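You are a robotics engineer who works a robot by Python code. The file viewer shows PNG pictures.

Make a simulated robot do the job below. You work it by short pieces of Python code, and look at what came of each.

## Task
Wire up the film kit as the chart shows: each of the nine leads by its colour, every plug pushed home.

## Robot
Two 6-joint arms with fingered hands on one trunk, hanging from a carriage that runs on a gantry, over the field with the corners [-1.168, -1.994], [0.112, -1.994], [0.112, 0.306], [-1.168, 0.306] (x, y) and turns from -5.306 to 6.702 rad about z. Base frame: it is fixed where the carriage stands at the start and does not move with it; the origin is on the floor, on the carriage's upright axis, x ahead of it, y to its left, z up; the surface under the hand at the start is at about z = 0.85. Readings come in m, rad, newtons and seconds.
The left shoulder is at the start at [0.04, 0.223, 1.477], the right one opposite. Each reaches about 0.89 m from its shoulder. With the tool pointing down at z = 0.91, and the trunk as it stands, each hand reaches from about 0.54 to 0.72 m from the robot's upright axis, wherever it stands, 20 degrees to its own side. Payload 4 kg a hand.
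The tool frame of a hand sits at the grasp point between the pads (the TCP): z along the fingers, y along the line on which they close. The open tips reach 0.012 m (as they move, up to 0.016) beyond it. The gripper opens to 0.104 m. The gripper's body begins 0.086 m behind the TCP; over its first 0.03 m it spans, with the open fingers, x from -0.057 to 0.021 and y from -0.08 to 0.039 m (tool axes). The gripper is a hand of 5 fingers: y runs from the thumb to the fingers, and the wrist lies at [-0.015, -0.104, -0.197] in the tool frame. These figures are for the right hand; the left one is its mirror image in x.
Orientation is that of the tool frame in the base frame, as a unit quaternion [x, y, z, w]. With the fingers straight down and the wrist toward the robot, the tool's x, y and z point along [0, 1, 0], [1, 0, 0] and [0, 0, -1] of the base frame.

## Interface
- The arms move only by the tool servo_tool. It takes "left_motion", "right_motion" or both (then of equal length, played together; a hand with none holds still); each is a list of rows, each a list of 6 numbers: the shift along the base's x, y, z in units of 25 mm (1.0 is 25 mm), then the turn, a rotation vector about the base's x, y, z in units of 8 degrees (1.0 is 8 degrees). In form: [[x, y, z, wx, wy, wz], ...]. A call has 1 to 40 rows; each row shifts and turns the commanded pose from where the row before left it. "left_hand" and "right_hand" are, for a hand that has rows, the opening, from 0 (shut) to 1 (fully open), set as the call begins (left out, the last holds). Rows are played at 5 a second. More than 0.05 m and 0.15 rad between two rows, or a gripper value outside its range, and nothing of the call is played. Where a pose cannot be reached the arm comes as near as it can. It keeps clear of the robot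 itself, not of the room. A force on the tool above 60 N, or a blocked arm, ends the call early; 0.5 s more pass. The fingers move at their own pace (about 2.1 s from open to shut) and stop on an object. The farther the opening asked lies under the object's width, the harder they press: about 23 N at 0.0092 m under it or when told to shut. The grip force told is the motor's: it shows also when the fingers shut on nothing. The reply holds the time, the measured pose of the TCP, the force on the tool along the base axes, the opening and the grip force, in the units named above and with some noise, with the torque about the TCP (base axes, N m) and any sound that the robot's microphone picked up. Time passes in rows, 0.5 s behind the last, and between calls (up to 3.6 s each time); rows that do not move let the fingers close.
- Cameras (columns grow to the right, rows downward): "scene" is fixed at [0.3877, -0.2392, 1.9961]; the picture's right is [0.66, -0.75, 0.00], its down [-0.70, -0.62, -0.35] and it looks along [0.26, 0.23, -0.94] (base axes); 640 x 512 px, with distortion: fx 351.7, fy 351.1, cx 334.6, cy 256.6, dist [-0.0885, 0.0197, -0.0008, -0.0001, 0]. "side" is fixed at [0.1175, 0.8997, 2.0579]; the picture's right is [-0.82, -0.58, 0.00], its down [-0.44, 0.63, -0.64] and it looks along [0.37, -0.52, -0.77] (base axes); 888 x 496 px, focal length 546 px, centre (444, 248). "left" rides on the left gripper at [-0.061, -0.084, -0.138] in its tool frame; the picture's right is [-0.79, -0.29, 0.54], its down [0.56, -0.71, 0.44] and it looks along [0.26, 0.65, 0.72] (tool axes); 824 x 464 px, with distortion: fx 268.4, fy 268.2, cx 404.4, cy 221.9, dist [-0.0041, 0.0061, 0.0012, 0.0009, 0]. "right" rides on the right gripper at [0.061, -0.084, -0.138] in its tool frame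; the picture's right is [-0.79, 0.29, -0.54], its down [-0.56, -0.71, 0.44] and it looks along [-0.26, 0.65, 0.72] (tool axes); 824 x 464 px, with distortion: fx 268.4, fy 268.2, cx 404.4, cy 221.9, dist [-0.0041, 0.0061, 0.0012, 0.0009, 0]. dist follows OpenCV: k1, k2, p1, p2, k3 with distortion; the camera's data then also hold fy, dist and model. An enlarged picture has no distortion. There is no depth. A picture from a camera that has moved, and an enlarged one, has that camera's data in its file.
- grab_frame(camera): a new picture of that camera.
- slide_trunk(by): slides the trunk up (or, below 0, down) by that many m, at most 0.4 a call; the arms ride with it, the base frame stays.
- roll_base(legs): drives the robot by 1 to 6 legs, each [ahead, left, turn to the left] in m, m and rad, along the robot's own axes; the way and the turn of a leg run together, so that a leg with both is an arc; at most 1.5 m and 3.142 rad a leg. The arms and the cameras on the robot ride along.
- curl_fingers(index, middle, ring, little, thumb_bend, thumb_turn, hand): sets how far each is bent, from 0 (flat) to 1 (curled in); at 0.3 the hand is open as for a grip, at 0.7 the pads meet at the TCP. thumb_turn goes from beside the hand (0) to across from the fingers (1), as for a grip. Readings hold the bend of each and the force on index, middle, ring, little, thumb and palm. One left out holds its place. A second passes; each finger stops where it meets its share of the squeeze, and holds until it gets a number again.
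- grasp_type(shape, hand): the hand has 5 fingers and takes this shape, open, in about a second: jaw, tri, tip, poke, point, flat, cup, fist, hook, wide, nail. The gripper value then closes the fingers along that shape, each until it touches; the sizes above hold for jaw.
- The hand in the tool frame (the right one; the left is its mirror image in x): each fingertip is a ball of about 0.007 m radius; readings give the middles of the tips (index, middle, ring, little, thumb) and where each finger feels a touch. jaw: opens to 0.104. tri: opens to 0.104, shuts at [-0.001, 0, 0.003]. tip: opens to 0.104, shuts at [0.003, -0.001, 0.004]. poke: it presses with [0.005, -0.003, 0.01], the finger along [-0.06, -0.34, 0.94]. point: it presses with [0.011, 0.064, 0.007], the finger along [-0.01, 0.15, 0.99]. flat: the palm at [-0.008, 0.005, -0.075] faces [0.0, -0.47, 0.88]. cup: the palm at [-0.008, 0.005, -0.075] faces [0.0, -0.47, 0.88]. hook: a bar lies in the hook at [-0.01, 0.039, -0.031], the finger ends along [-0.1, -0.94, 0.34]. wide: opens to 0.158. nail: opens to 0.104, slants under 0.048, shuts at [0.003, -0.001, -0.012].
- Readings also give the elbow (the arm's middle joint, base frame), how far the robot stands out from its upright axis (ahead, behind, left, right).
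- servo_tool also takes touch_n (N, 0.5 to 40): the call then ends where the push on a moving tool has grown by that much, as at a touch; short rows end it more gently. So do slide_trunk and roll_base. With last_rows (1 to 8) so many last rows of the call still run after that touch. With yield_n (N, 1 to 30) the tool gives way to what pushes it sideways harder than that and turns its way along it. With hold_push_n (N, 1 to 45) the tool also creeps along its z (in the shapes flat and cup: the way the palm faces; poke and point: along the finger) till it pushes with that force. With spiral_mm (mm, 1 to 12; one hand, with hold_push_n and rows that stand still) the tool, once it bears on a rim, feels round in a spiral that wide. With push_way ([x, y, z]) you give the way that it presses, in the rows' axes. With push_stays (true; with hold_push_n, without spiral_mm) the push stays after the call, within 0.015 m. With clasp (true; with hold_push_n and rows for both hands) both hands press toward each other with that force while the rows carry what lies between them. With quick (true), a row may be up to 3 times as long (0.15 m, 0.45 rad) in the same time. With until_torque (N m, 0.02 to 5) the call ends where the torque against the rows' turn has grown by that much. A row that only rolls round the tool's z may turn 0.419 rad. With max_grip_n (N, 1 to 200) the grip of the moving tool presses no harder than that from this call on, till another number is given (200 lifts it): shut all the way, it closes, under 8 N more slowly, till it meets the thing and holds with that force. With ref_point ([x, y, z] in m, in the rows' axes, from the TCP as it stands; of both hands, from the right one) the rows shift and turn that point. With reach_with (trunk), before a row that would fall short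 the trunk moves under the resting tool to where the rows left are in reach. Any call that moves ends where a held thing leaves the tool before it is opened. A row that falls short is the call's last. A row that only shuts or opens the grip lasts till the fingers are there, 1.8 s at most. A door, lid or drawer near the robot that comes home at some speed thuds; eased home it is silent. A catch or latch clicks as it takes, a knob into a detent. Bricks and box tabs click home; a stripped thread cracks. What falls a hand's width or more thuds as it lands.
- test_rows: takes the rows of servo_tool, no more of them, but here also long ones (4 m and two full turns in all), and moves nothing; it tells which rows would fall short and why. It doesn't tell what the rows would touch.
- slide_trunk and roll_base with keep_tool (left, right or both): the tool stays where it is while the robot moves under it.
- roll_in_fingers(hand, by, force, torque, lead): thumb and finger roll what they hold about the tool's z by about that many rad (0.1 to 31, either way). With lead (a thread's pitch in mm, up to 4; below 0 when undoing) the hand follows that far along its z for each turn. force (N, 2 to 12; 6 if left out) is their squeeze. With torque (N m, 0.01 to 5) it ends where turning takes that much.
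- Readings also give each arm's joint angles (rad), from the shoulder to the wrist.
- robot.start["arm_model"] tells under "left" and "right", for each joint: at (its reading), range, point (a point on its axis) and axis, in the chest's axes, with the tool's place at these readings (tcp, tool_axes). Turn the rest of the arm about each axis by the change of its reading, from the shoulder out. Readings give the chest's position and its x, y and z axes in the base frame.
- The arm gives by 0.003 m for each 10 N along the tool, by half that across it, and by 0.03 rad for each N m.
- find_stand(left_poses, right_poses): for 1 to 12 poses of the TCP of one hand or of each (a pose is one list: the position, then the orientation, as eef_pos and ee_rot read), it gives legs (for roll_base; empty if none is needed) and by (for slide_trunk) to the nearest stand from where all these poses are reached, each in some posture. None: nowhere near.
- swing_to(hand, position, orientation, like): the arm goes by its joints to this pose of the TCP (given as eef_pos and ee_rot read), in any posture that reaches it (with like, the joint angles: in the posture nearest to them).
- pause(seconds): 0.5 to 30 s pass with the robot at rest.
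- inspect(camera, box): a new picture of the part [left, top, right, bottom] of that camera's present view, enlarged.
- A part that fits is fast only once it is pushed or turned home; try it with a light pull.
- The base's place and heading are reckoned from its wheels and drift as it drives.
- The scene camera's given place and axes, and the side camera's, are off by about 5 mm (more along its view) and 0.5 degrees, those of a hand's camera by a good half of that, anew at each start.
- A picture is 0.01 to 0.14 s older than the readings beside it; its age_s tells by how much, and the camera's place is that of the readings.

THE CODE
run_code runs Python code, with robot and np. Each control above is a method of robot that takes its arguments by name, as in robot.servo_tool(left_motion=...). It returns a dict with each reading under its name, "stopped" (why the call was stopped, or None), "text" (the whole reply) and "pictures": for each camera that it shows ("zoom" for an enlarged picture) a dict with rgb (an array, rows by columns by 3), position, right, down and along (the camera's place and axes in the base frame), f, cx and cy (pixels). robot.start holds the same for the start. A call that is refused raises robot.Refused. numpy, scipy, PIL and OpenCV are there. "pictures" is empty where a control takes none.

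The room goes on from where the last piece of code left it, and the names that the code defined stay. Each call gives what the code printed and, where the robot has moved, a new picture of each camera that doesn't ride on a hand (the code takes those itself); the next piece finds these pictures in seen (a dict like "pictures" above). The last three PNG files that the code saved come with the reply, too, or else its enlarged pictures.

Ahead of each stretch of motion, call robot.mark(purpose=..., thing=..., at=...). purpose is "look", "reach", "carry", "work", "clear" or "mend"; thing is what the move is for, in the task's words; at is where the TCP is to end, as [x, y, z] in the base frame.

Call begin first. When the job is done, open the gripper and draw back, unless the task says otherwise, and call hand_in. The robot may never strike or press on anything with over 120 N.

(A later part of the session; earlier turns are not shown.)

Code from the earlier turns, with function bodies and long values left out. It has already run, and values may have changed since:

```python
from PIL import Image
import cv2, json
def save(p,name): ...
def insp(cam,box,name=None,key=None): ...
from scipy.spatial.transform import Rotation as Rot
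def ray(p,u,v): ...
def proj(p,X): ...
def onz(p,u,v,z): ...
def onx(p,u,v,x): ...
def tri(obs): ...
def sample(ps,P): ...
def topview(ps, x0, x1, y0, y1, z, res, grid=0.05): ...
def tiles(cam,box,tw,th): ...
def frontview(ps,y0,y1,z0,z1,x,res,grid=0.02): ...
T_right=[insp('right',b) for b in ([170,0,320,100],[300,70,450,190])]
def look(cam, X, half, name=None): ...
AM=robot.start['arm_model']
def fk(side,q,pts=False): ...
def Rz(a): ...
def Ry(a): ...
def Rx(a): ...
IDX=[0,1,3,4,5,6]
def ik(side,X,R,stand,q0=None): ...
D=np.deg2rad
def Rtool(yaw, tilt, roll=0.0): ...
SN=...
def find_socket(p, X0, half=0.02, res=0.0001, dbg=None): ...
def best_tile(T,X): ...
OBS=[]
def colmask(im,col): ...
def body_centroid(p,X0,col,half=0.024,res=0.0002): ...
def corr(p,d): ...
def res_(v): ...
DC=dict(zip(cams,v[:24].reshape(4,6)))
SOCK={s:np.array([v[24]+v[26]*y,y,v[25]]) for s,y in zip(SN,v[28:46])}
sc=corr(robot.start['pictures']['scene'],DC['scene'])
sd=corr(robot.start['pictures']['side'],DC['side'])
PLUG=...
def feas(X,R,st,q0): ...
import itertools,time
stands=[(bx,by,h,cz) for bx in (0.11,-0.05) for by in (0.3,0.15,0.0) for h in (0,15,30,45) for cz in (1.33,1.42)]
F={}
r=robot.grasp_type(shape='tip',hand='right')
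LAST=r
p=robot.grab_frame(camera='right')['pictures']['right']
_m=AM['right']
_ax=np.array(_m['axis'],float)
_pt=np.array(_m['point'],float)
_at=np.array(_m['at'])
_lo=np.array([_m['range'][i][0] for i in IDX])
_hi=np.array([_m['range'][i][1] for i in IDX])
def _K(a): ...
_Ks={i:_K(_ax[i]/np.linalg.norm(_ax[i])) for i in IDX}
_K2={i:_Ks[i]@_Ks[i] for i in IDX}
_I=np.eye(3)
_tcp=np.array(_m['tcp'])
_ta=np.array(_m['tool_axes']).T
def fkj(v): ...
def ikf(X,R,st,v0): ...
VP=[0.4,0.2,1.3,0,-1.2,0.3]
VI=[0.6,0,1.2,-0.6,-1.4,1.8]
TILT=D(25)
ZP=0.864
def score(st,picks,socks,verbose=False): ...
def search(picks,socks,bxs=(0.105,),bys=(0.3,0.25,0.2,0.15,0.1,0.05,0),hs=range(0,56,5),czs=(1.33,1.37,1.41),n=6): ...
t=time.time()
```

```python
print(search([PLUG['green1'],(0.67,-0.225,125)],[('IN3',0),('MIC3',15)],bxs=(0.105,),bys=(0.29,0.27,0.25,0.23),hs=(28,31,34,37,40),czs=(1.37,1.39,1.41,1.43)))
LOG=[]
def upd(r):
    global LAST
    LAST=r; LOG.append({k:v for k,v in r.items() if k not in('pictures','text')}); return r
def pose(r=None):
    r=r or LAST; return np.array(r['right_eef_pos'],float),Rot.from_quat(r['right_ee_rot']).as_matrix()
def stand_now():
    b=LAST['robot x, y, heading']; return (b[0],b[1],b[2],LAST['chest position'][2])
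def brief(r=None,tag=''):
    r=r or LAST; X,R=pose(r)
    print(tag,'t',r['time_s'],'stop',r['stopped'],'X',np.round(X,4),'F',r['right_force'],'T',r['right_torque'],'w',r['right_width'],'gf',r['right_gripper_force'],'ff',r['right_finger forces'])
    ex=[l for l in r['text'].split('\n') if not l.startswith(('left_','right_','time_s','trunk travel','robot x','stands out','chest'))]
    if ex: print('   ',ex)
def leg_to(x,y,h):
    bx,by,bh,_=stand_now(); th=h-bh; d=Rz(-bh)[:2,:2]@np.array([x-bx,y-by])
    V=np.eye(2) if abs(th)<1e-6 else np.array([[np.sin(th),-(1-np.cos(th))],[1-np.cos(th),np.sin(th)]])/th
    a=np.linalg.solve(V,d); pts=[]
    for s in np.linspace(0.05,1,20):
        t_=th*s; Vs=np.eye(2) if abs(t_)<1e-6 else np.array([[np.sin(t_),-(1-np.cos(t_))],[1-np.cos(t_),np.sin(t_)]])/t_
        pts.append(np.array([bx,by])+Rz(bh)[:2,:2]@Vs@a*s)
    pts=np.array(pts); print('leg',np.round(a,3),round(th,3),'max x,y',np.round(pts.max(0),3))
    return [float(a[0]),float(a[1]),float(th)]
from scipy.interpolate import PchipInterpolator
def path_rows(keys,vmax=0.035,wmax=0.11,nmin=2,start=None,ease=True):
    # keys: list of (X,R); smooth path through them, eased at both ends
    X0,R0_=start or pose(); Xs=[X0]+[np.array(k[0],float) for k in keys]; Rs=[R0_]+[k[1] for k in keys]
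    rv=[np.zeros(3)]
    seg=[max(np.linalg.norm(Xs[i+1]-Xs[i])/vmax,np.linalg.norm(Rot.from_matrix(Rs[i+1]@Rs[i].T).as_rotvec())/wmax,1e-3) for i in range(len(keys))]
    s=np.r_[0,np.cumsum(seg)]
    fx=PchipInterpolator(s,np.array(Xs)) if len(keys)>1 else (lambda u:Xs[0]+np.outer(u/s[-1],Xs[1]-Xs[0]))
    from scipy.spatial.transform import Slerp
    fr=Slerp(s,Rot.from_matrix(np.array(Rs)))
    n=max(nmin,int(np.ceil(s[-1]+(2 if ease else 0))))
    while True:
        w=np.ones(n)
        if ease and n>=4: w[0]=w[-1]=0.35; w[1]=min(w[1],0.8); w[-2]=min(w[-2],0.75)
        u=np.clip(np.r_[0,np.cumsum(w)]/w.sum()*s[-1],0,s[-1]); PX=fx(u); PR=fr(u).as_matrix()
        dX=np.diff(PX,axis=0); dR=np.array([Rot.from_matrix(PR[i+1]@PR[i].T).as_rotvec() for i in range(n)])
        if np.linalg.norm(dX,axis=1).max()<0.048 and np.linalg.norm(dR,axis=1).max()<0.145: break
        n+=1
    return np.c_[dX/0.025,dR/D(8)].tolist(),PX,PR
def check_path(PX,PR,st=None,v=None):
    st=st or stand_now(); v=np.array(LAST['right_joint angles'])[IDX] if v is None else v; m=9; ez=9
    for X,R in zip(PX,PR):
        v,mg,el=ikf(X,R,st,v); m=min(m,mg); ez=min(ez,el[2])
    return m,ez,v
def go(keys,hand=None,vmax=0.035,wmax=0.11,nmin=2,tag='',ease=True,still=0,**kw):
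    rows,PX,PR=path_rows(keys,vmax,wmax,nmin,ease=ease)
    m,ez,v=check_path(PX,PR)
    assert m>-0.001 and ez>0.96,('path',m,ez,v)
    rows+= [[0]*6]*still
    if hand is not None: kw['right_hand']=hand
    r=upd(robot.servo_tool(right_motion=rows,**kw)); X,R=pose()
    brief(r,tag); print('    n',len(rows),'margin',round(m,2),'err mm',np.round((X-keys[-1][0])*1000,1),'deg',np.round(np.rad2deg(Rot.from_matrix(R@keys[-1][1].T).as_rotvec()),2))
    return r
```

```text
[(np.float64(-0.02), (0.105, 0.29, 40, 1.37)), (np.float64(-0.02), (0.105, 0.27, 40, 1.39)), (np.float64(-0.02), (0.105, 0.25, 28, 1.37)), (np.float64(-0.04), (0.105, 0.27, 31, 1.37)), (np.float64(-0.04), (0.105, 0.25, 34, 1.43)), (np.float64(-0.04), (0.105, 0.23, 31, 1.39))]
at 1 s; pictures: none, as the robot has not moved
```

```python
upd(LAST)
leg=leg_to(0.103,0.25,D(30))
r=upd(robot.roll_base(legs=[leg],keep_tool='right')); print(r['text'])
if r['stopped'] is None:
    r=upd(robot.slide_trunk(by=1.41-LAST['chest position'][2],keep_tool='right')); print(r['text'])
```

```text
leg [0.166 0.217] 0.521 max x,y [0.103 0.25 ]
time_s: 4.7
left_eef_pos: [0.4789, 0.6014, 1.1787]
left_ee_rot: [0.592, 0.806, 0.0, 0.001]
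left_force: [-0.3, -0.6, 0.6]
left_torque: [0.03, 0.06, 0.0]
left_width: 0.1038
left_gripper_force: 0.0
left_shape: jaw
left_bend: [0.3, 0.3, 0.3, 0.3, 0.3, 0.98]
left_finger forces: [0.0, 0.0, 0.0, 0.1, 0.0, 0.0]
left_fingertips: [[-0.0116, 0.0575, 0.0026], [0.0107, 0.0587, 0.0035], [0.0316, 0.0593, 0.0], [0.0545, 0.0547, -0.0179], [0.0002, -0.0592, 0.0021]]
left_joint angles: [0.328, 0.229, 0.0, 2.056, 0.22, -1.728, 0.108]
left_elbow: [0.1543, 0.4802, 1.1712]
right_eef_pos: [0.5836, -0.2182, 0.9807]
right_ee_rot: [0.708, 0.706, 0.0, 0.001]
right_force: [0.8, 0.8, 0.9]
right_torque: [0.0, 0.0, 0.0]
right_width: 0.104
right_gripper_force: 0.1
right_shape: tip
right_bend: [0.3, 0.93, 0.95, 0.96, 0.3, 0.98]
right_finger forces: [0.1, 0.0, 0.1, 0.0, 0.0, 0.0]
right_fingertips: [[0.0104, 0.0583, 0.0031], [-0.0104, -0.004, -0.0473], [-0.0258, -0.0074, -0.0557], [-0.0417, -0.0103, -0.062], [-0.0005, -0.0603, 0.0019]]
right_joint angles: [-0.442, 0.773, 0.0, 1.876, 0.279, -0.822, 0.726]
right_elbow: [0.1773, -0.3148, 1.2399]
trunk travel left (down, up): [-0.65, 0.15]
robot x, y, heading: [0.0779, 0.1389, 0.302]
stands out: [0.598, 0.103, 0.384, 0.557]
chest position: [0.0761, 0.1408, 1.478]
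chest axes: [[0.9549, 0.297, 0.0], [-0.297, 0.9549, 0.0002], [0.0, -0.0002, 1.0]]
cut short: leg 1
time_s: 6.4
left_eef_pos: [0.4784, 0.6014, 1.11]
left_ee_rot: [0.592, 0.806, 0.0, 0.001]
left_force: [-0.2, -0.6, -0.9]
left_torque: [-0.01, -0.03, 0.02]
left_width: 0.1038
left_gripper_force: 0.1
left_shape: jaw
left_bend: [0.3, 0.3, 0.3, 0.3, 0.3, 0.98]
left_finger forces: [0.0, 0.0, 0.0, 0.1, 0.0, 0.0]
left_fingertips: [[-0.0116, 0.0575, 0.0026], [0.0107, 0.0587, 0.0035], [0.0316, 0.0593, 0.0], [0.0545, 0.0547, -0.0179], [0.0002, -0.0592, 0.0021]]
left_joint angles: [0.33, 0.229, 0.0, 2.058, 0.22, -1.73, 0.108]
left_elbow: [0.1574, 0.479, 1.1003]
right_eef_pos: [0.5836, -0.2185, 0.9809]
right_ee_rot: [0.708, 0.706, 0.0, 0.001]
right_force: [-0.1, 0.1, -0.1]
right_torque: [-0.01, -0.02, 0.02]
right_width: 0.104
right_gripper_force: 0.2
right_shape: tip
right_bend: [0.3, 0.93, 0.95, 0.96, 0.3, 0.98]
right_finger forces: [0.0, 0.0, 0.0, 0.0, 0.0, 0.0]
right_fingertips: [[0.0104, 0.0583, 0.0031], [-0.0104, -0.004, -0.0473], [-0.0258, -0.0074, -0.0557], [-0.0417, -0.0103, -0.062], [-0.0005, -0.0603, 0.0019]]
right_joint angles: [-0.672, 1.189, 0.0, 2.042, 0.264, -0.764, 1.192]
right_elbow: [0.2214, -0.3836, 1.2867]
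trunk travel left (down, up): [-0.582, 0.218]
robot x, y, heading: [0.0779, 0.1388, 0.302]
stands out: [0.598, 0.094, 0.384, 0.62]
chest position: [0.0763, 0.1394, 1.4083]
chest axes: [[0.9549, 0.2969, 0.0], [-0.2969, 0.9549, 0.0001], [0.0001, 0.0, 1.0]]
at 6 s; pictures: scene, side
```

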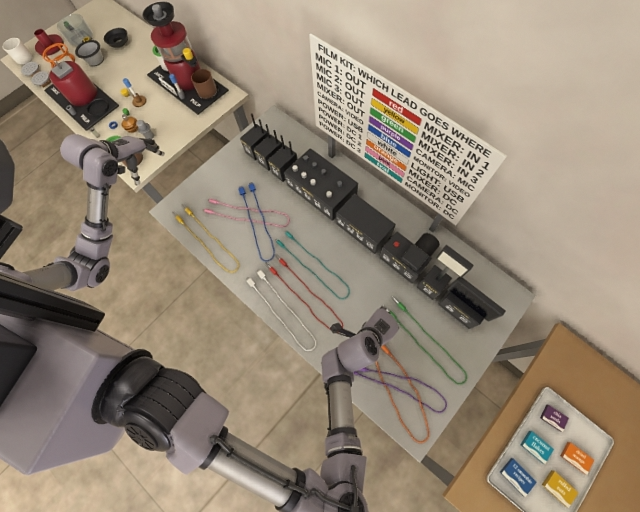

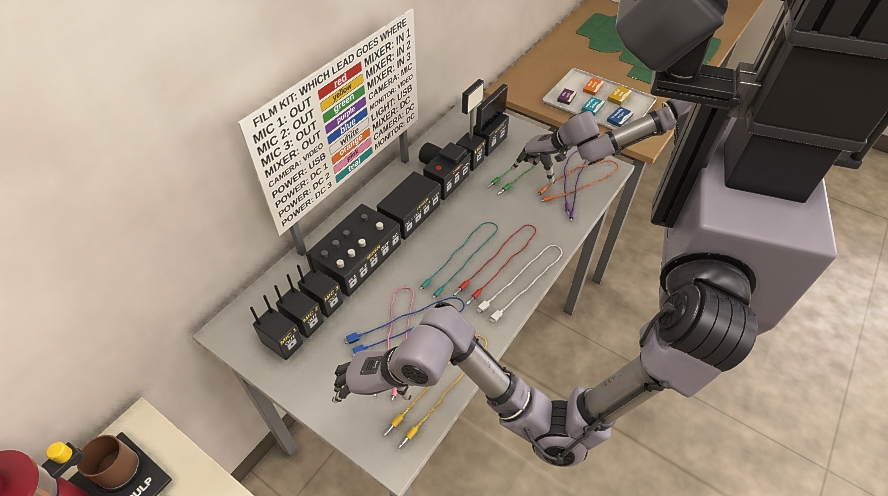

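```python
PIN=np.array([0.003,-0.001,0.004])
def tcp_for(P,R,pin=None): return np.array(P,float)-R@(PIN if pin is None else pin)
p0=robot.grab_frame(camera='right')['pictures']['right']
VIEWS=[]
def snap(X,half=68,name=None,cam='right',tag=None):
    base=FULL[cam]
    u,v=proj(base,np.array(X,float)); H,W=base['rgb'].shape[:2]; hv=half*H/W
    u=np.clip(u,half,W-half); v=np.clip(v,hv,H-hv)
    p=insp(cam,[int(round(u-half)),int(round(v-hv)),int(round(u+half)),int(round(v+hv))],name)
    p['X'],p['R']=pose(); p['stand']=stand_now(); p['tag']=tag; p['tips']=np.array(LAST['right_fingertips']); VIEWS.append(p); return p
FULL={}
def frame(cam='right',name=None):
    p=robot.grab_frame(camera=cam)['pictures'][cam]; p['X'],p['R']=pose(); p['stand']=stand_now(); FULL[cam]=p
    if name: save(p,name)
    return p
frame(); a1=snap([0.70,-0.235,0.858],tag='green@s1'); a2=snap([0.80,-0.145,0.89],tag='cam@s1')
R=Rtool(D(83),TILT)
go([(tcp_for([0.716,-0.241,0.905],R),R)],hand=0.3,tag='hover')
print(LAST['right_fingertips'],LAST['right_joint angles'])
frame(name='a.png'); h1=snap([0.716,-0.235,0.86],name='b.png',tag='green hover')
X,R=pose(); h2=snap(X,90,name='c.png',tag='tips')
```

```text
hover t 8.3 stop None X [ 0.7138 -0.2437  0.9084] F [-0.2, 0.2, -0.5] T [0.0, -0.03, 0.02] w 0.0292 gf 0.1 ff [0.0, 0.0, 0.0, 0.0, 0.0, 0.0]
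    ["right joints allow a turn about the tool's z of: [1.92, -0.698]"]
    n 7 margin 0.45 err mm [-2.7  1.8  1. ] deg [ 0.15  0.17 -0.19]
[[0.0068, 0.0169, 0.004], [-0.0104, -0.004, -0.0473], [-0.0258, -0.0074, -0.0557], [-0.0417, -0.0103, -0.062], [0.0005, -0.0217, 0.0018]] [0.047, 0.777, 0.0, 1.297, 1.087, -0.705, 0.225]
at 8 s; pictures: scene, side, a.png, b.png, c.png
```

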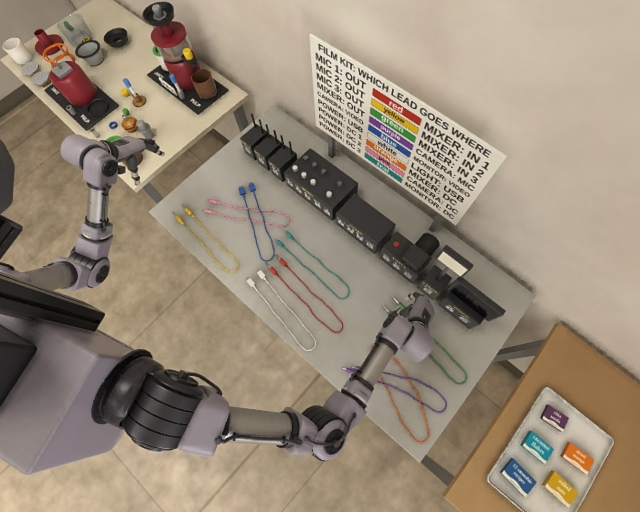

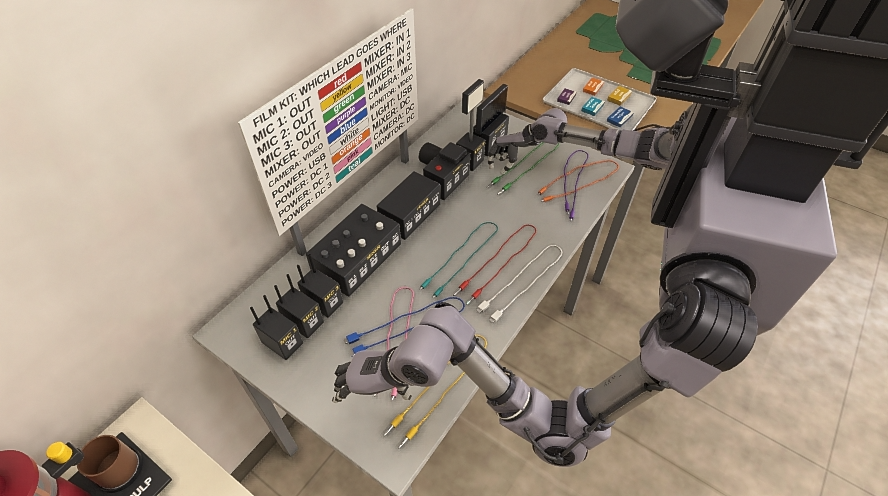

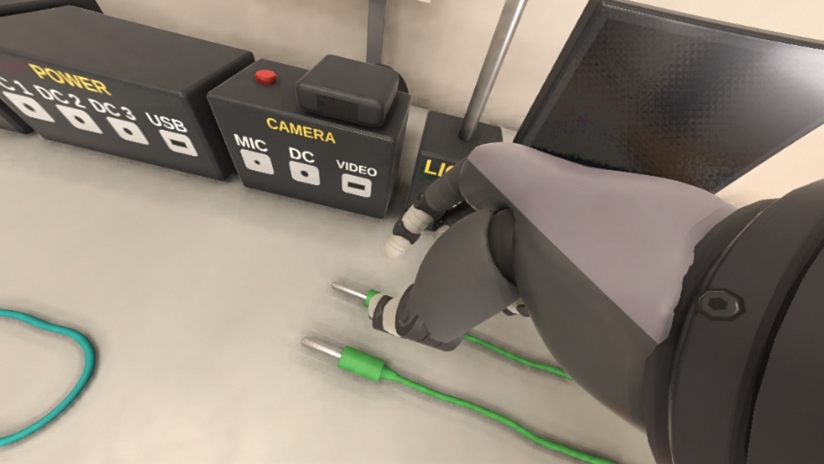

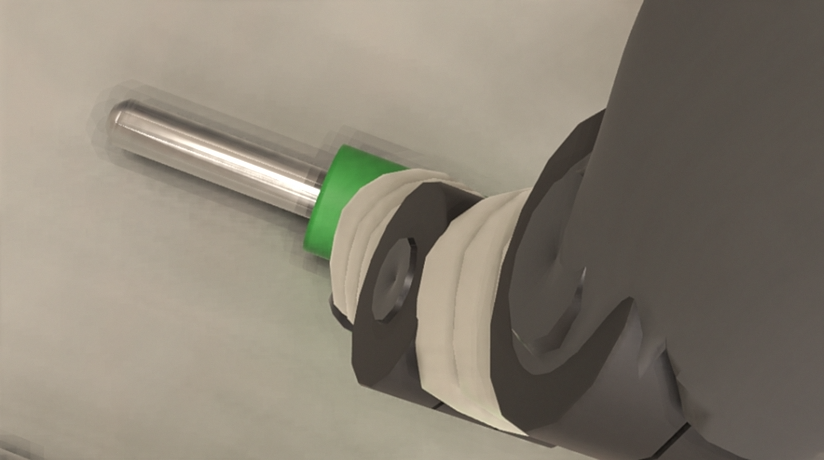

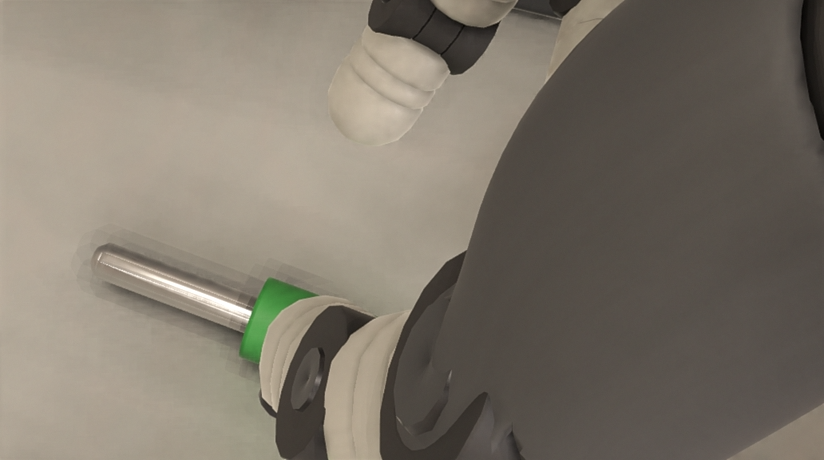

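```python
def camR(p): 
    M=np.array([p['right'],p['down'],p['along']],float).T; U,_,Vt=np.linalg.svd(M); return U@Vt
for p in (p0,a1,h1,FULL['right']):
    if 'X' in p: print(np.round(p['R'].T@(p['position']-p['X']),4),np.round(np.rad2deg(Rot.from_matrix(p['R'].T@camR(p)).as_rotvec()),2))
h3=snap([0.80,-0.145,0.89],75,tag='cam hover'); h4=snap([0.80,0.02,0.89],90,tag='pow hover'); h5=snap([0.672,-0.235,0.858],68,tag='g2 hover')
hl=look('left',[0.80,0.46,0.89],110)
SOBS=[] # (picture, epoch, socket, uv)
for c,s,p,uv in OBS:
    if c=='right': SOBS.append((p,0,s,uv))
def collect(p,ep,names=SN,off=np.zeros(3),verbose=True):
    out=[]
    for s in names:
        u,v=proj(p,SOCK[s]+off); h,w=p['rgb'].shape[:2]
        if not(20<u<w-20 and 20<v<h-20): continue
        f=find_socket(p,SOCK[s]+off,res=0.00015)
        if f: out.append((p,ep,s,f[0])); 
        if f and verbose: print(p.get('tag'),s,np.round((f[1]-SOCK[s])*1000,1),round(f[2],1))
    return out
for p in (a2,h3,h4): SOBS+=collect(p,1)
for p,n in ((a1,'green1'),(a1,'green2'),(h5,'green2')): print(n,body_centroid(p,np.r_[PLUG[n][:2],0.858],'green')[1])
```

```text
[ 0.0627 -0.0833 -0.1389] [-35.02  47.41 140.81]
[ 0.0619 -0.0835 -0.1379] [-34.95  47.42 140.7 ]
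[ 0.0619 -0.0835 -0.1379] [-34.95  47.42 140.7 ]
cam@s1 CMIC [0.  1.  2.2] 16.9
cam@s1 CDC [0.  1.1 2. ] 34.8
cam@s1 CVID [0.  1.1 1.9] 87.6
cam hover CMIC [0.  2.8 2.1] 17.0
cam hover CDC [0.  2.8 2. ] 35.1
cam hover CVID [0.  2.7 1.9] 89.9
pow hover DC2 [0.  2.6 2.7] 34.7
pow hover DC3 [0.  2.7 2.6] 35.1
pow hover PUSB [0.  2.8 2.4] 78.3
green1 [ 0.71765855 -0.24044752  0.858     ]
green2 [ 0.67385163 -0.23434256  0.858     ]
green2 [ 0.67269618 -0.23151382  0.858     ]
at 8 s; pictures: 084_zoom.png, 085_zoom.png, 087_zoom.png
```

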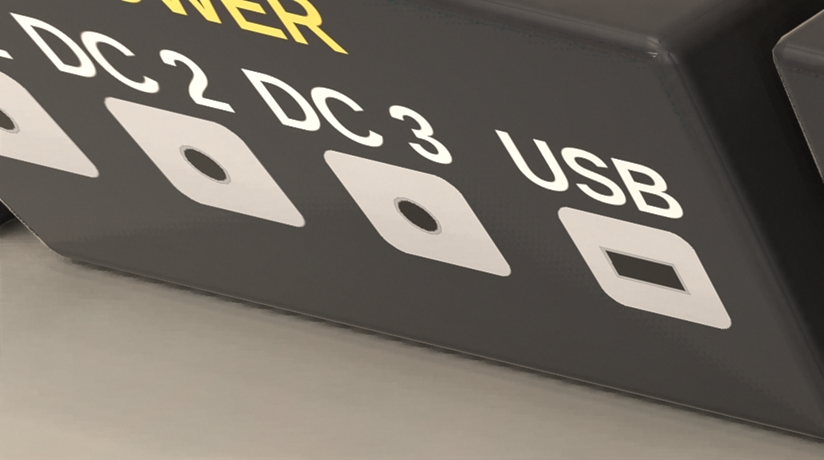

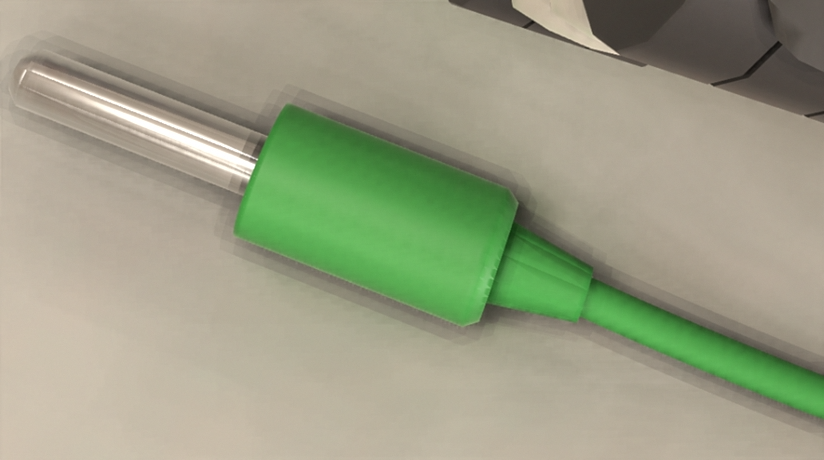

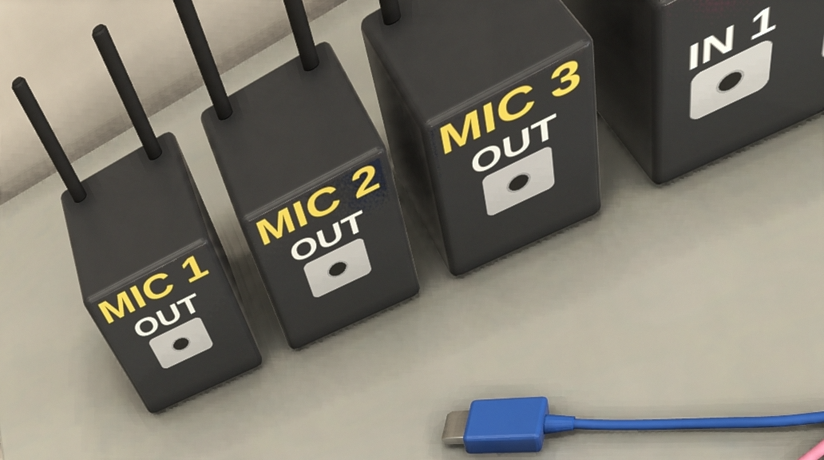

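```python
MP=np.array([0.061,-0.084,-0.138])
_r=np.array([-0.79,0.29,-0.54]);_d=np.array([-0.56,-0.71,0.44]);_a=np.array([-0.26,0.65,0.72])
# mount rotation from the mean of the pictures and readings so far
MRs=[p['R'].T@camR(p) for p in (a1,h1)]+[Rot.from_quat(robot.start['right_ee_rot']).as_matrix().T@camR(T_right[0])]
MR=Rot.from_matrix(np.array(MRs)).mean().as_matrix(); print(MR.T)
def toolcam(p):
    q=dict(p); q['position']=MP.copy(); q['right'],q['down'],q['along']=MR.T; return q
t2=snap(pose()[0]+pose()[1]@np.array([0.005,0.0,0.003]),68,tag='tips')
q=toolcam(t2); im=t2['rgb'].copy()
for k in (0,4):
    c=t2['tips'][k]; uv=proj(q,c); rr=0.007*q['f']/((c-MP)@MR[:,2]); cv2.circle(im,(int(uv[0]),int(uv[1])),int(rr),(255,0,0),1); print(uv,rr)
Image.fromarray(cv2.resize(im,None,fx=1.6,fy=1.6,interpolation=cv2.INTER_CUBIC)).save('a.png')
```

```text
[[-0.7887154   0.28995372 -0.54208381]
 [-0.55884153 -0.70560731  0.43567702]
 [-0.25617212  0.64656412  0.71856154]]
[436.77952043  90.50739668] 62.68982436805967
[377.4360285  429.89401369] 72.69084216525873
at 8 s; pictures: a.png
```

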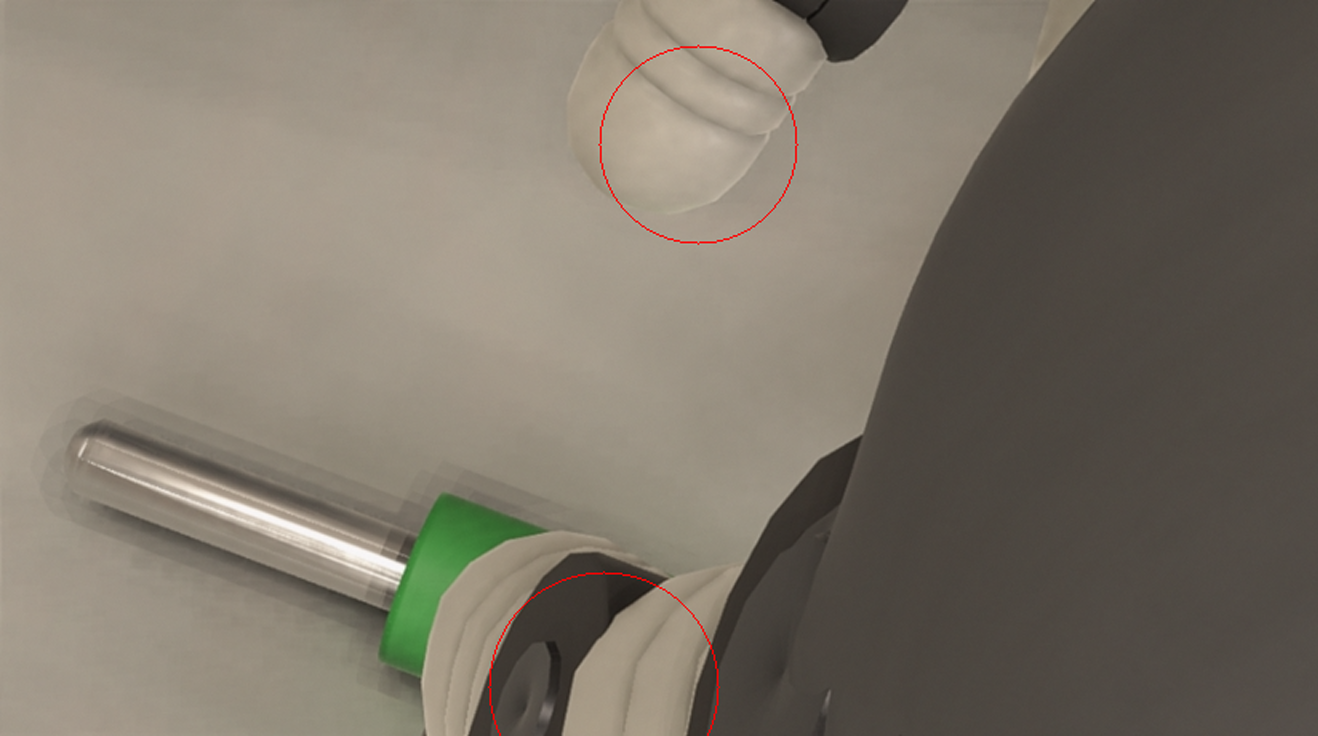

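```python
TILT=D(30)
def gframe(ti,th,tilt=None):
    tilt=TILT if tilt is None else tilt
    gy=-(np.array(ti)-np.array(th)); gy/=np.linalg.norm(gy)
    gx=np.array([np.cos(tilt),0,np.sin(tilt)]); gx-=gy*(gx@gy); gx/=np.linalg.norm(gx)
    return np.c_[gx,gy,np.cross(gx,gy)],(np.array(ti)+np.array(th))/2
G,PIN=gframe([0.0062,0.0115,0.004],[0.0003,-0.0147,0.0025]); print(G,PIN)
def Rplug(yaw,roll=0.,pitch=0.,G_=None): return Rz(yaw)@Ry(-pitch)@Rx(roll)@(G if G_ is None else G_).T
def camtool(p):
    R=camR(p)@MR.T; return np.array(p['position'])-R@MP,R
print(camtool(t2)[0],pose()[0])
yaw=D(82.5); ax=np.array([np.cos(yaw),np.sin(yaw),0])
Pc=np.array([0.7157,-0.2405,0.858])-0.0015*ax
R=Rplug(yaw)
go([(tcp_for(Pc+[0,0,0.008],R),R)],hand=0.34,vmax=0.015,tag='down')
frame(); d1=snap(pose()[0]+pose()[1]@np.array([0.012,0,0.008]),90,'a.png',tag='g1 down'); print(camtool(d1)[0],LAST['right_fingertips'])
look('side',Pc,74,'b.png')
```

```text
[[ 0.83837666 -0.21934753  0.49901026]
 [-0.21741247 -0.97405173 -0.06288908]
 [ 0.49985637 -0.05576632 -0.86431113]] [ 0.00325 -0.0016   0.00325]
[ 0.71444651 -0.24286523  0.9087224 ] [ 0.7138 -0.2437  0.9084]
down t 9.8 stop None X [ 0.7181 -0.2475  0.8668] F [0.5, 0.3, 0.5] T [-0.01, 0.01, 0.05] w 0.0345 gf 0.0 ff [0.0, 0.0, 0.1, 0.1, 0.1, 0.0]
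    ["right joints allow a turn about the tool's z of: [1.571, -0.175]"]
    n 5 margin 0.89 err mm [ 2.6 -0.8 -0.3] deg [ 0.   -0.05  0.03]
[ 0.71785622 -0.2484652   0.86727183] [[0.0086, 0.0223, 0.0045], [-0.0104, -0.004, -0.0473], [-0.0258, -0.0074, -0.0557], [-0.0417, -0.0103, -0.062], [-0.0005, -0.0263, 0.0024]]
at 10 s; pictures: scene, side, a.png, b.png
```

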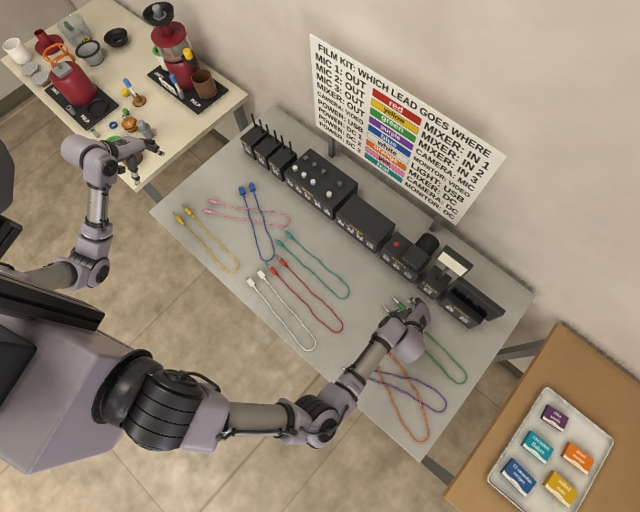

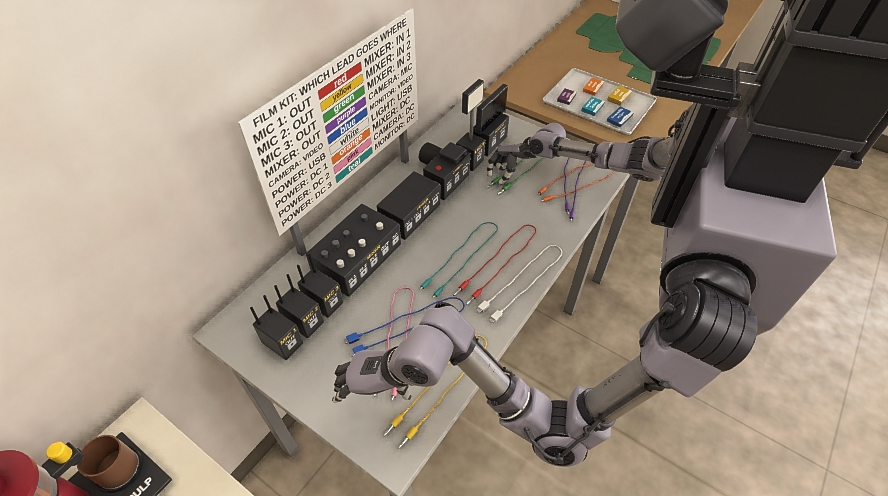

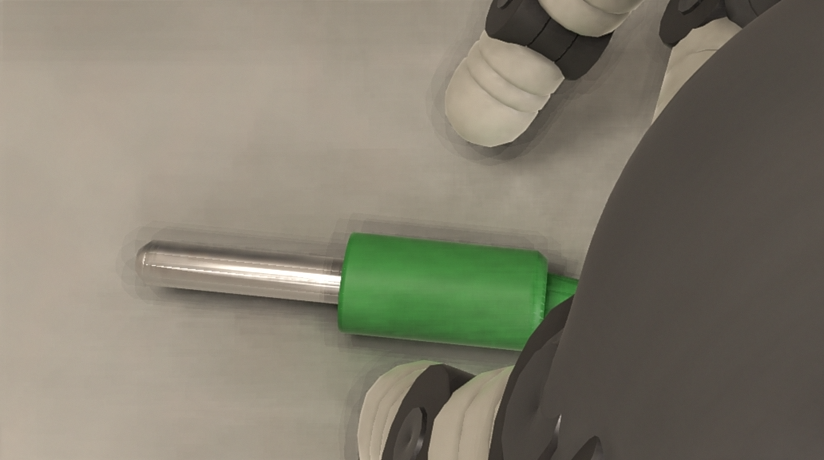

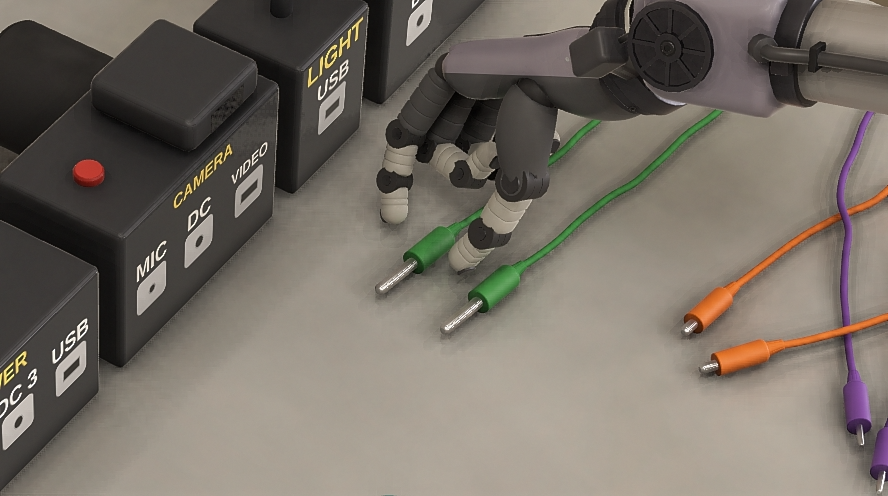

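```python
DM=np.array([-0.0028,-0.0009,-0.0002,0,0,0])  # mount correction: shift in tool axes, turn in tool axes
def hc(p):
    X,R=camtool(p); q=dict(p); q['position']=X+R@(MP+DM[:3]); M=R@Rot.from_rotvec(DM[3:]).as_matrix()@MR; q['right'],q['down'],q['along']=M.T; return q
c=body_centroid(hc(d1),Pc,'green')[1]; print(c)
Xc,Rc=camtool(d1); print('pinch now',Xc+Rc@PIN)
dxy=(c-0.0015*ax)-(Xc+Rc@PIN); dxy[2]=0; print(dxy)
def rows_lin(d,n): return [list(np.array(d)/n/0.025)+[0,0,0]]*n
def step(rows,tag='',**kw):
    r=upd(robot.servo_tool(right_motion=[list(map(float,x)) for x in rows],**kw)); brief(r,tag); return r
assert np.linalg.norm(dxy)<0.005
rows=rows_lin(dxy+[0,0,-0.003],2)+rows_lin([0,0,-0.011],11)
step(rows,'touch',touch_n=2.0)
X,R=pose(); print('pinch',X+R@PIN,LAST['right_fingertips'])
```

```text
[ 0.71516716 -0.24066338  0.858     ]
pinch now [ 0.71781193 -0.24372225  0.86618209]
[-0.00284056  0.00157171  0.        ]
touch t 11.8 stop stopped in row 8 (right hand): the force on the tool changed by as much as was asked; the commanded pose now lies on the row's line, as far along as the tool got X [ 0.7152 -0.2441  0.8603] F [-0.1, 0.3, 0.3] T [0.02, 0.03, 0.04] w 0.0349 gf 0.1 ff [0.0, 0.0, 0.1, 0.1, 0.8, 0.0]
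    ["right joints allow a turn about the tool's z of: [1.571, -0.175]", "stopped in row 8 (right hand): the force on the tool changed by as much as was asked; the commanded pose now lies on the row's line, as far along as the tool got"]
pinch [ 0.71513476 -0.23935606  0.85921565] [[0.0086, 0.0223, 0.0045], [-0.0104, -0.004, -0.0473], [-0.0258, -0.0074, -0.0557], [-0.0417, -0.0103, -0.062], [-0.0005, -0.0263, 0.0024]]
at 12 s; pictures: scene, side
```

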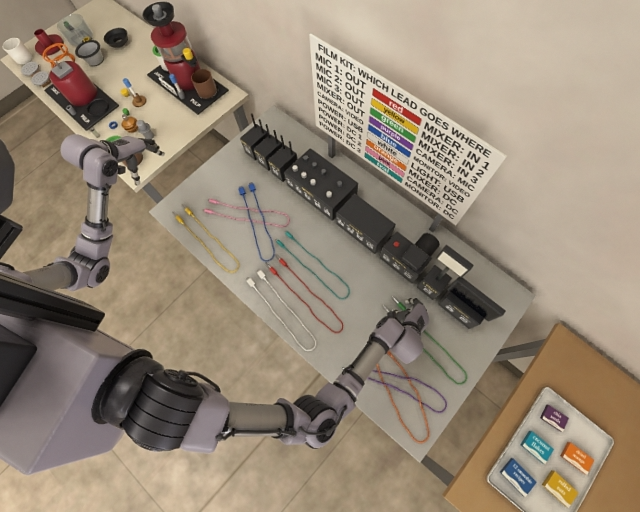

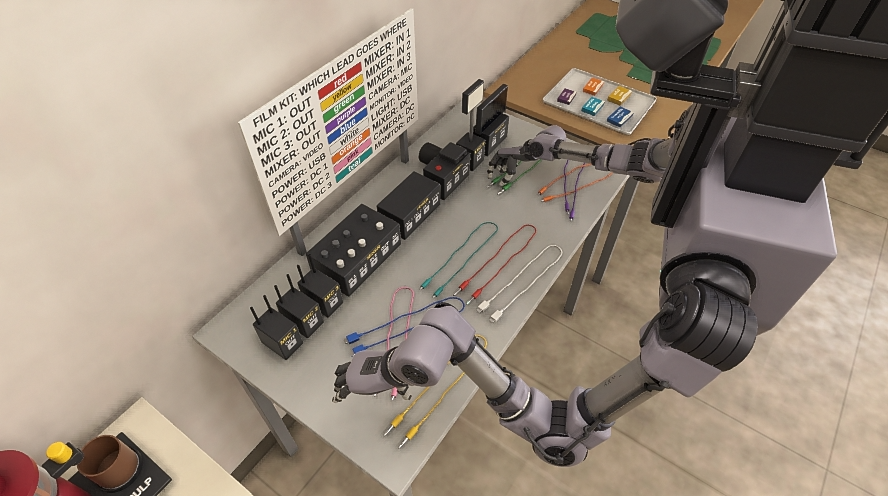

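```python
frame(); d2=snap(pose()[0]+pose()[1]@np.array([0.012,0,0.008]),90,'a.png',tag='g1 touch'); print(camtool(d2)[0],pose()[0])
def hr(p):
    X,R=p['X'],p['R']; q=dict(p); q['position']=X+R@(MP+DM[:3]); M=R@Rot.from_rotvec(DM[3:]).as_matrix()@MR; q['right'],q['down'],q['along']=M.T; return q
for p in (a1,d1,d2): print(body_centroid(hc(p),Pc+[0,0,0.001],'green')[1],body_centroid(hr(p),Pc+[0,0,0.001],'green')[1])
d3=snap([0.80,-0.145,0.89],75,tag='cam touch')
for p in (a2,h3,d3):
    for f in (hc,hr): print(f.__name__,[np.round((find_socket(f(p),SOCK[s],res=0.00015)[1]-SOCK[s])*1000,1) for s in('CMIC','CVID')])
```

```text
[ 0.71363556 -0.24426412  0.86225396] [ 0.7152 -0.2441  0.8603]
[ 0.71611398 -0.24295994  0.859     ] [ 0.71468114 -0.24400855  0.859     ]
[ 0.71468832 -0.24066186  0.859     ] [ 0.71472491 -0.23968842  0.859     ]
[ 0.71463431 -0.2400656   0.859     ] [ 0.71523464 -0.23982209  0.859     ]
hc [array([ 0. , -1.6,  1.7]), array([ 0. , -1.8,  1.4])]
hr [array([ 0. , -2.9,  0.2]), array([ 0. , -3.2,  0. ])]
hc [array([ 0. ,  1.3, -0.1]), array([ 0. ,  0.6, -0.4])]
hr [array([ 0. ,  0.8, -0.9]), array([ 0. , -0.2, -1.3])]
Traceback (most recent call last):
  File "code22", line 8, in <module>
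    for f in (hc,hr): print(f.__name__,[np.round((find_socket(f(p),SOCK[s],res=0.00015)[1]-SOCK[s])*1000,1) for s in('CMIC','CVID')])
                                                  ~~~~~~~~~~~~~~~~~~~~~~~~~~~~~~~~~~~~~^^^
TypeError: 'NoneType' object is not subscriptable
at 12 s; pictures: a.png
```

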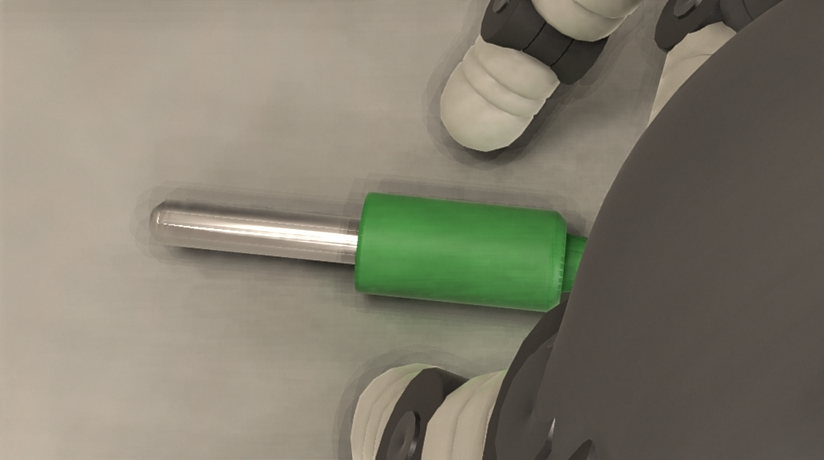

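```python
step(rows_lin(-0.0015*ax+[0,0,0.0006],1)+[[0]*6]*4,'close',right_hand=0.0); print(LAST['right_fingertips'],LAST['right_bend'])
frame(); d4=snap(pose()[0]+pose()[1]@np.array([0.012,0,0.008]),90,'a.png',tag='g1 closed'); print(camtool(d4)[0],pose()[0])
look('side',Pc,74,'b.png')
```

```text
close t 13.3 stop None X [ 0.7148 -0.2468  0.8611] F [0.4, 0.5, 1.6] T [0.07, 0.03, -0.03] w 0.0043 gf 20.4 ff [7.8, 0.1, 0.0, 0.1, 8.5, 0.0]
    ["right joints allow a turn about the tool's z of: [1.571, -0.175]"]
[[0.0059, 0.0072, 0.0048], [-0.0096, -0.0042, -0.0482], [-0.0263, -0.0069, -0.0562], [-0.0422, -0.0108, -0.063], [-0.0003, -0.0148, 0.0034]] [0.69, 0.93, 0.95, 0.97, 0.66, 1.0]
[ 0.71539993 -0.24620265  0.86227025] [ 0.7148 -0.2468  0.8611]
at 13 s; pictures: scene, side, a.png, b.png
```

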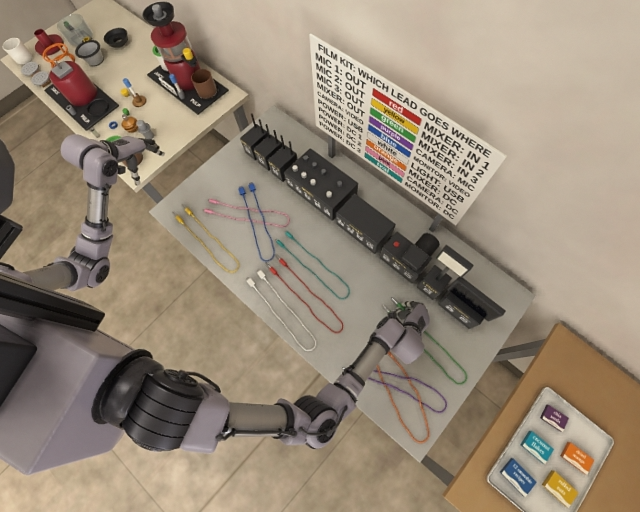

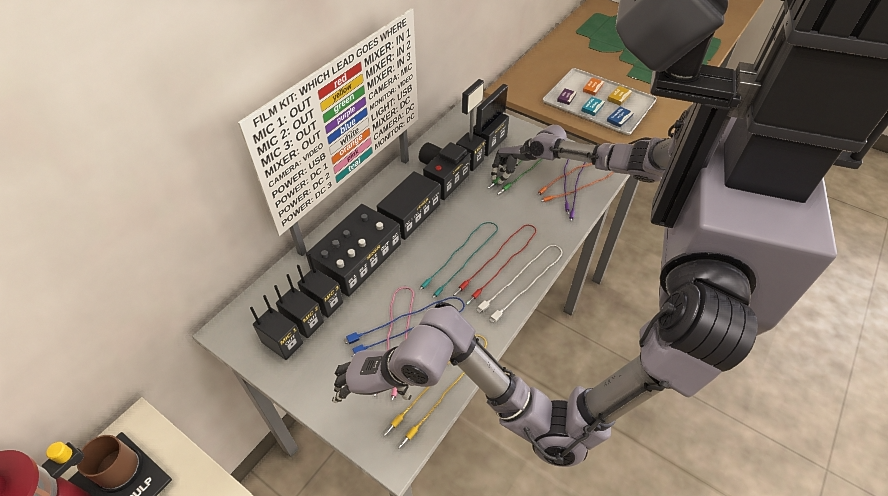

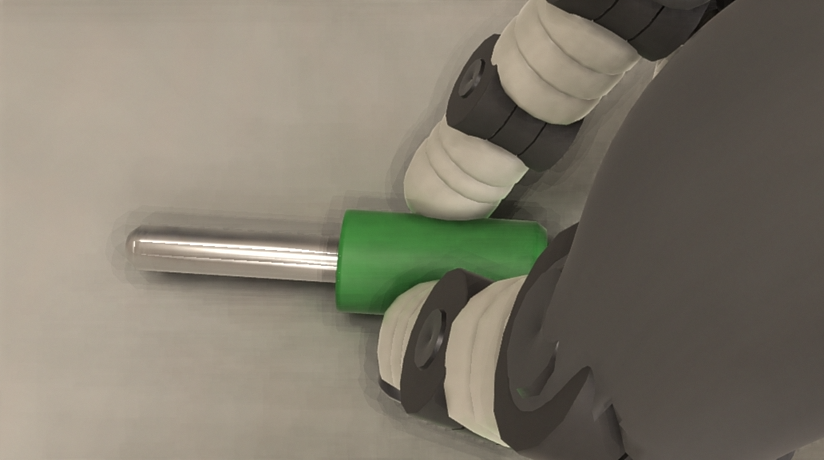

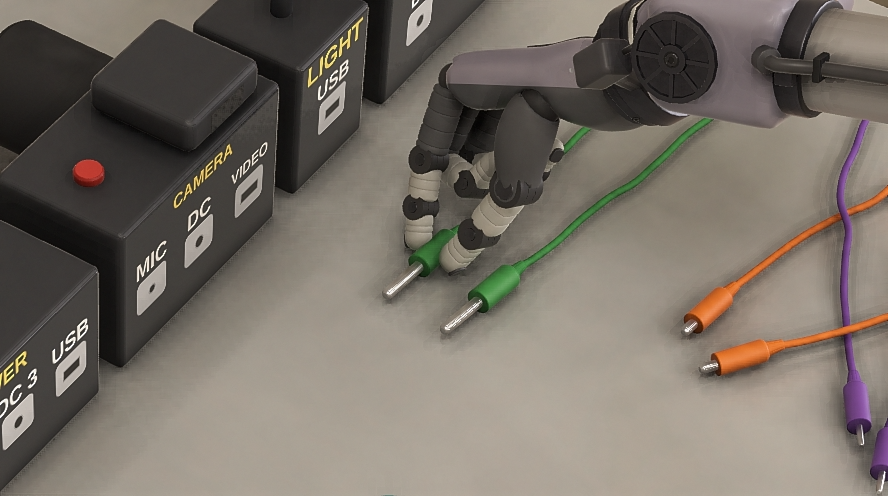

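```python
G,PIN=gframe([0.0059,0.0072,0.0048],[-0.0003,-0.0148,0.0034]); print(G,PIN)
G,_=gframe([0.0062,0.0115,0.004],[0.0003,-0.0147,0.0025])
ZP=0.860
def score(st,picks,socks,verbose=False):
    m=9
    for (x,y,a) in picks:
        for z in (ZP,ZP+0.06):
            R=Rplug(D(a)); v,mg,el=ikf(tcp_for([x,y,z],R),R,st,VP); m=min(m,mg,(el[2]-0.97)*10,1.35-v[1])
            if verbose: print('pick',np.round(v,2),round(mg,2),np.round(el,2))
            if m<0 and not verbose: return m
    for (n,rl) in socks:
        for d in ([-0.010,0,0],[-0.08,0,0.02]):
            R=Rplug(0,D(rl)); v,mg,el=ikf(tcp_for(SOCK[n]+d,R),R,st,VI); m=min(m,mg,(el[2]-0.97)*10,1.35-v[1])
            if verbose: print(n,np.round(v,2),round(mg,2),np.round(el,2))
            if m<0 and not verbose: return m
    return m
def search(picks,socks,bxs=(0.1,),bys=(0.295,0.25,0.2,0.15,0.1,0.05,0),hs=range(0,66,5),czs=(1.41,),n=4):
    out=[]
    for s in itertools.product(bxs,bys,hs,czs):
        out.append((round(float(score((s[0],s[1],D(s[2]),s[3]),picks,socks)),2),s))
    out.sort(reverse=True); return out[:n]
for n in ('MIC1','MIC2','MIC3','IN1','IN3'):
    for rl in (0,12,24): print(n,rl,search([],[(n,rl)],bys=(0.295,0.25,0.2),hs=range(20,71,5),czs=(1.35,1.41),n=3))
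```

```text
[[ 0.82372572 -0.27074494  0.49816976]
 [-0.2640698  -0.96070785 -0.08548432]
 [ 0.50174004 -0.06113595 -0.86285533]] [ 0.0028 -0.0038  0.0041]
MIC1 0 [(-0.04, (0.1, 0.295, 65, 1.35)), (-0.14, (0.1, 0.295, 70, 1.35)), (-0.17, (0.1, 0.295, 60, 1.35))]
MIC1 12 [(0.02, (0.1, 0.295, 65, 1.35)), (0.02, (0.1, 0.295, 60, 1.35)), (-0.05, (0.1, 0.295, 55, 1.35))]
MIC1 24 [(0.04, (0.1, 0.295, 55, 1.35)), (0.02, (0.1, 0.295, 60, 1.35)), (0.02, (0.1, 0.295, 50, 1.35))]
MIC2 0 [(0.05, (0.1, 0.295, 55, 1.35)), (0.03, (0.1, 0.295, 50, 1.35)), (0.02, (0.1, 0.25, 60, 1.35))]
MIC2 12 [(0.13, (0.1, 0.295, 50, 1.35)), (0.1, (0.1, 0.295, 45, 1.35)), (0.08, (0.1, 0.295, 55, 1.35))]
MIC2 24 [(0.15, (0.1, 0.295, 45, 1.35)), (0.14, (0.1, 0.295, 50, 1.35)), (0.14, (0.1, 0.295, 40, 1.35))]
MIC3 0 [(0.16, (0.1, 0.295, 40, 1.35)), (0.12, (0.1, 0.295, 45, 1.35)), (0.11, (0.1, 0.295, 55, 1.41))]
MIC3 12 [(0.21, (0.1, 0.295, 40, 1.35)), (0.17, (0.1, 0.25, 45, 1.35)), (0.15, (0.1, 0.295, 45, 1.35))]
MIC3 24 [(0.24, (0.1, 0.295, 40, 1.35)), (0.2, (0.1, 0.25, 45, 1.35)), (0.2, (0.1, 0.25, 40, 1.35))]
IN1 0 [(0.21, (0.1, 0.295, 45, 1.41)), (0.2, (0.1, 0.295, 35, 1.35)), (0.18, (0.1, 0.295, 40, 1.41))]
IN1 12 [(0.25, (0.1, 0.295, 40, 1.41)), (0.25, (0.1, 0.295, 35, 1.41)), (0.24, (0.1, 0.295, 45, 1.41))]
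IN1 24 [(0.3, (0.1, 0.295, 35, 1.41)), (0.28, (0.1, 0.295, 40, 1.41)), (0.24, (0.1, 0.295, 35, 1.35))]
IN3 0 [(0.32, (0.1, 0.295, 35, 1.41)), (0.26, (0.1, 0.295, 40, 1.41)), (0.26, (0.1, 0.295, 30, 1.41))]
IN3 12 [(0.34, (0.1, 0.295, 35, 1.41)), (0.31, (0.1, 0.295, 30, 1.41)), (0.31, (0.1, 0.25, 35, 1.41))]
IN3 24 [(0.37, (0.1, 0.295, 30, 1.41)), (0.36, (0.1, 0.295, 35, 1.41)), (0.35, (0.1, 0.25, 35, 1.41))]
at 13 s; pictures: none, as the robot has not moved
```

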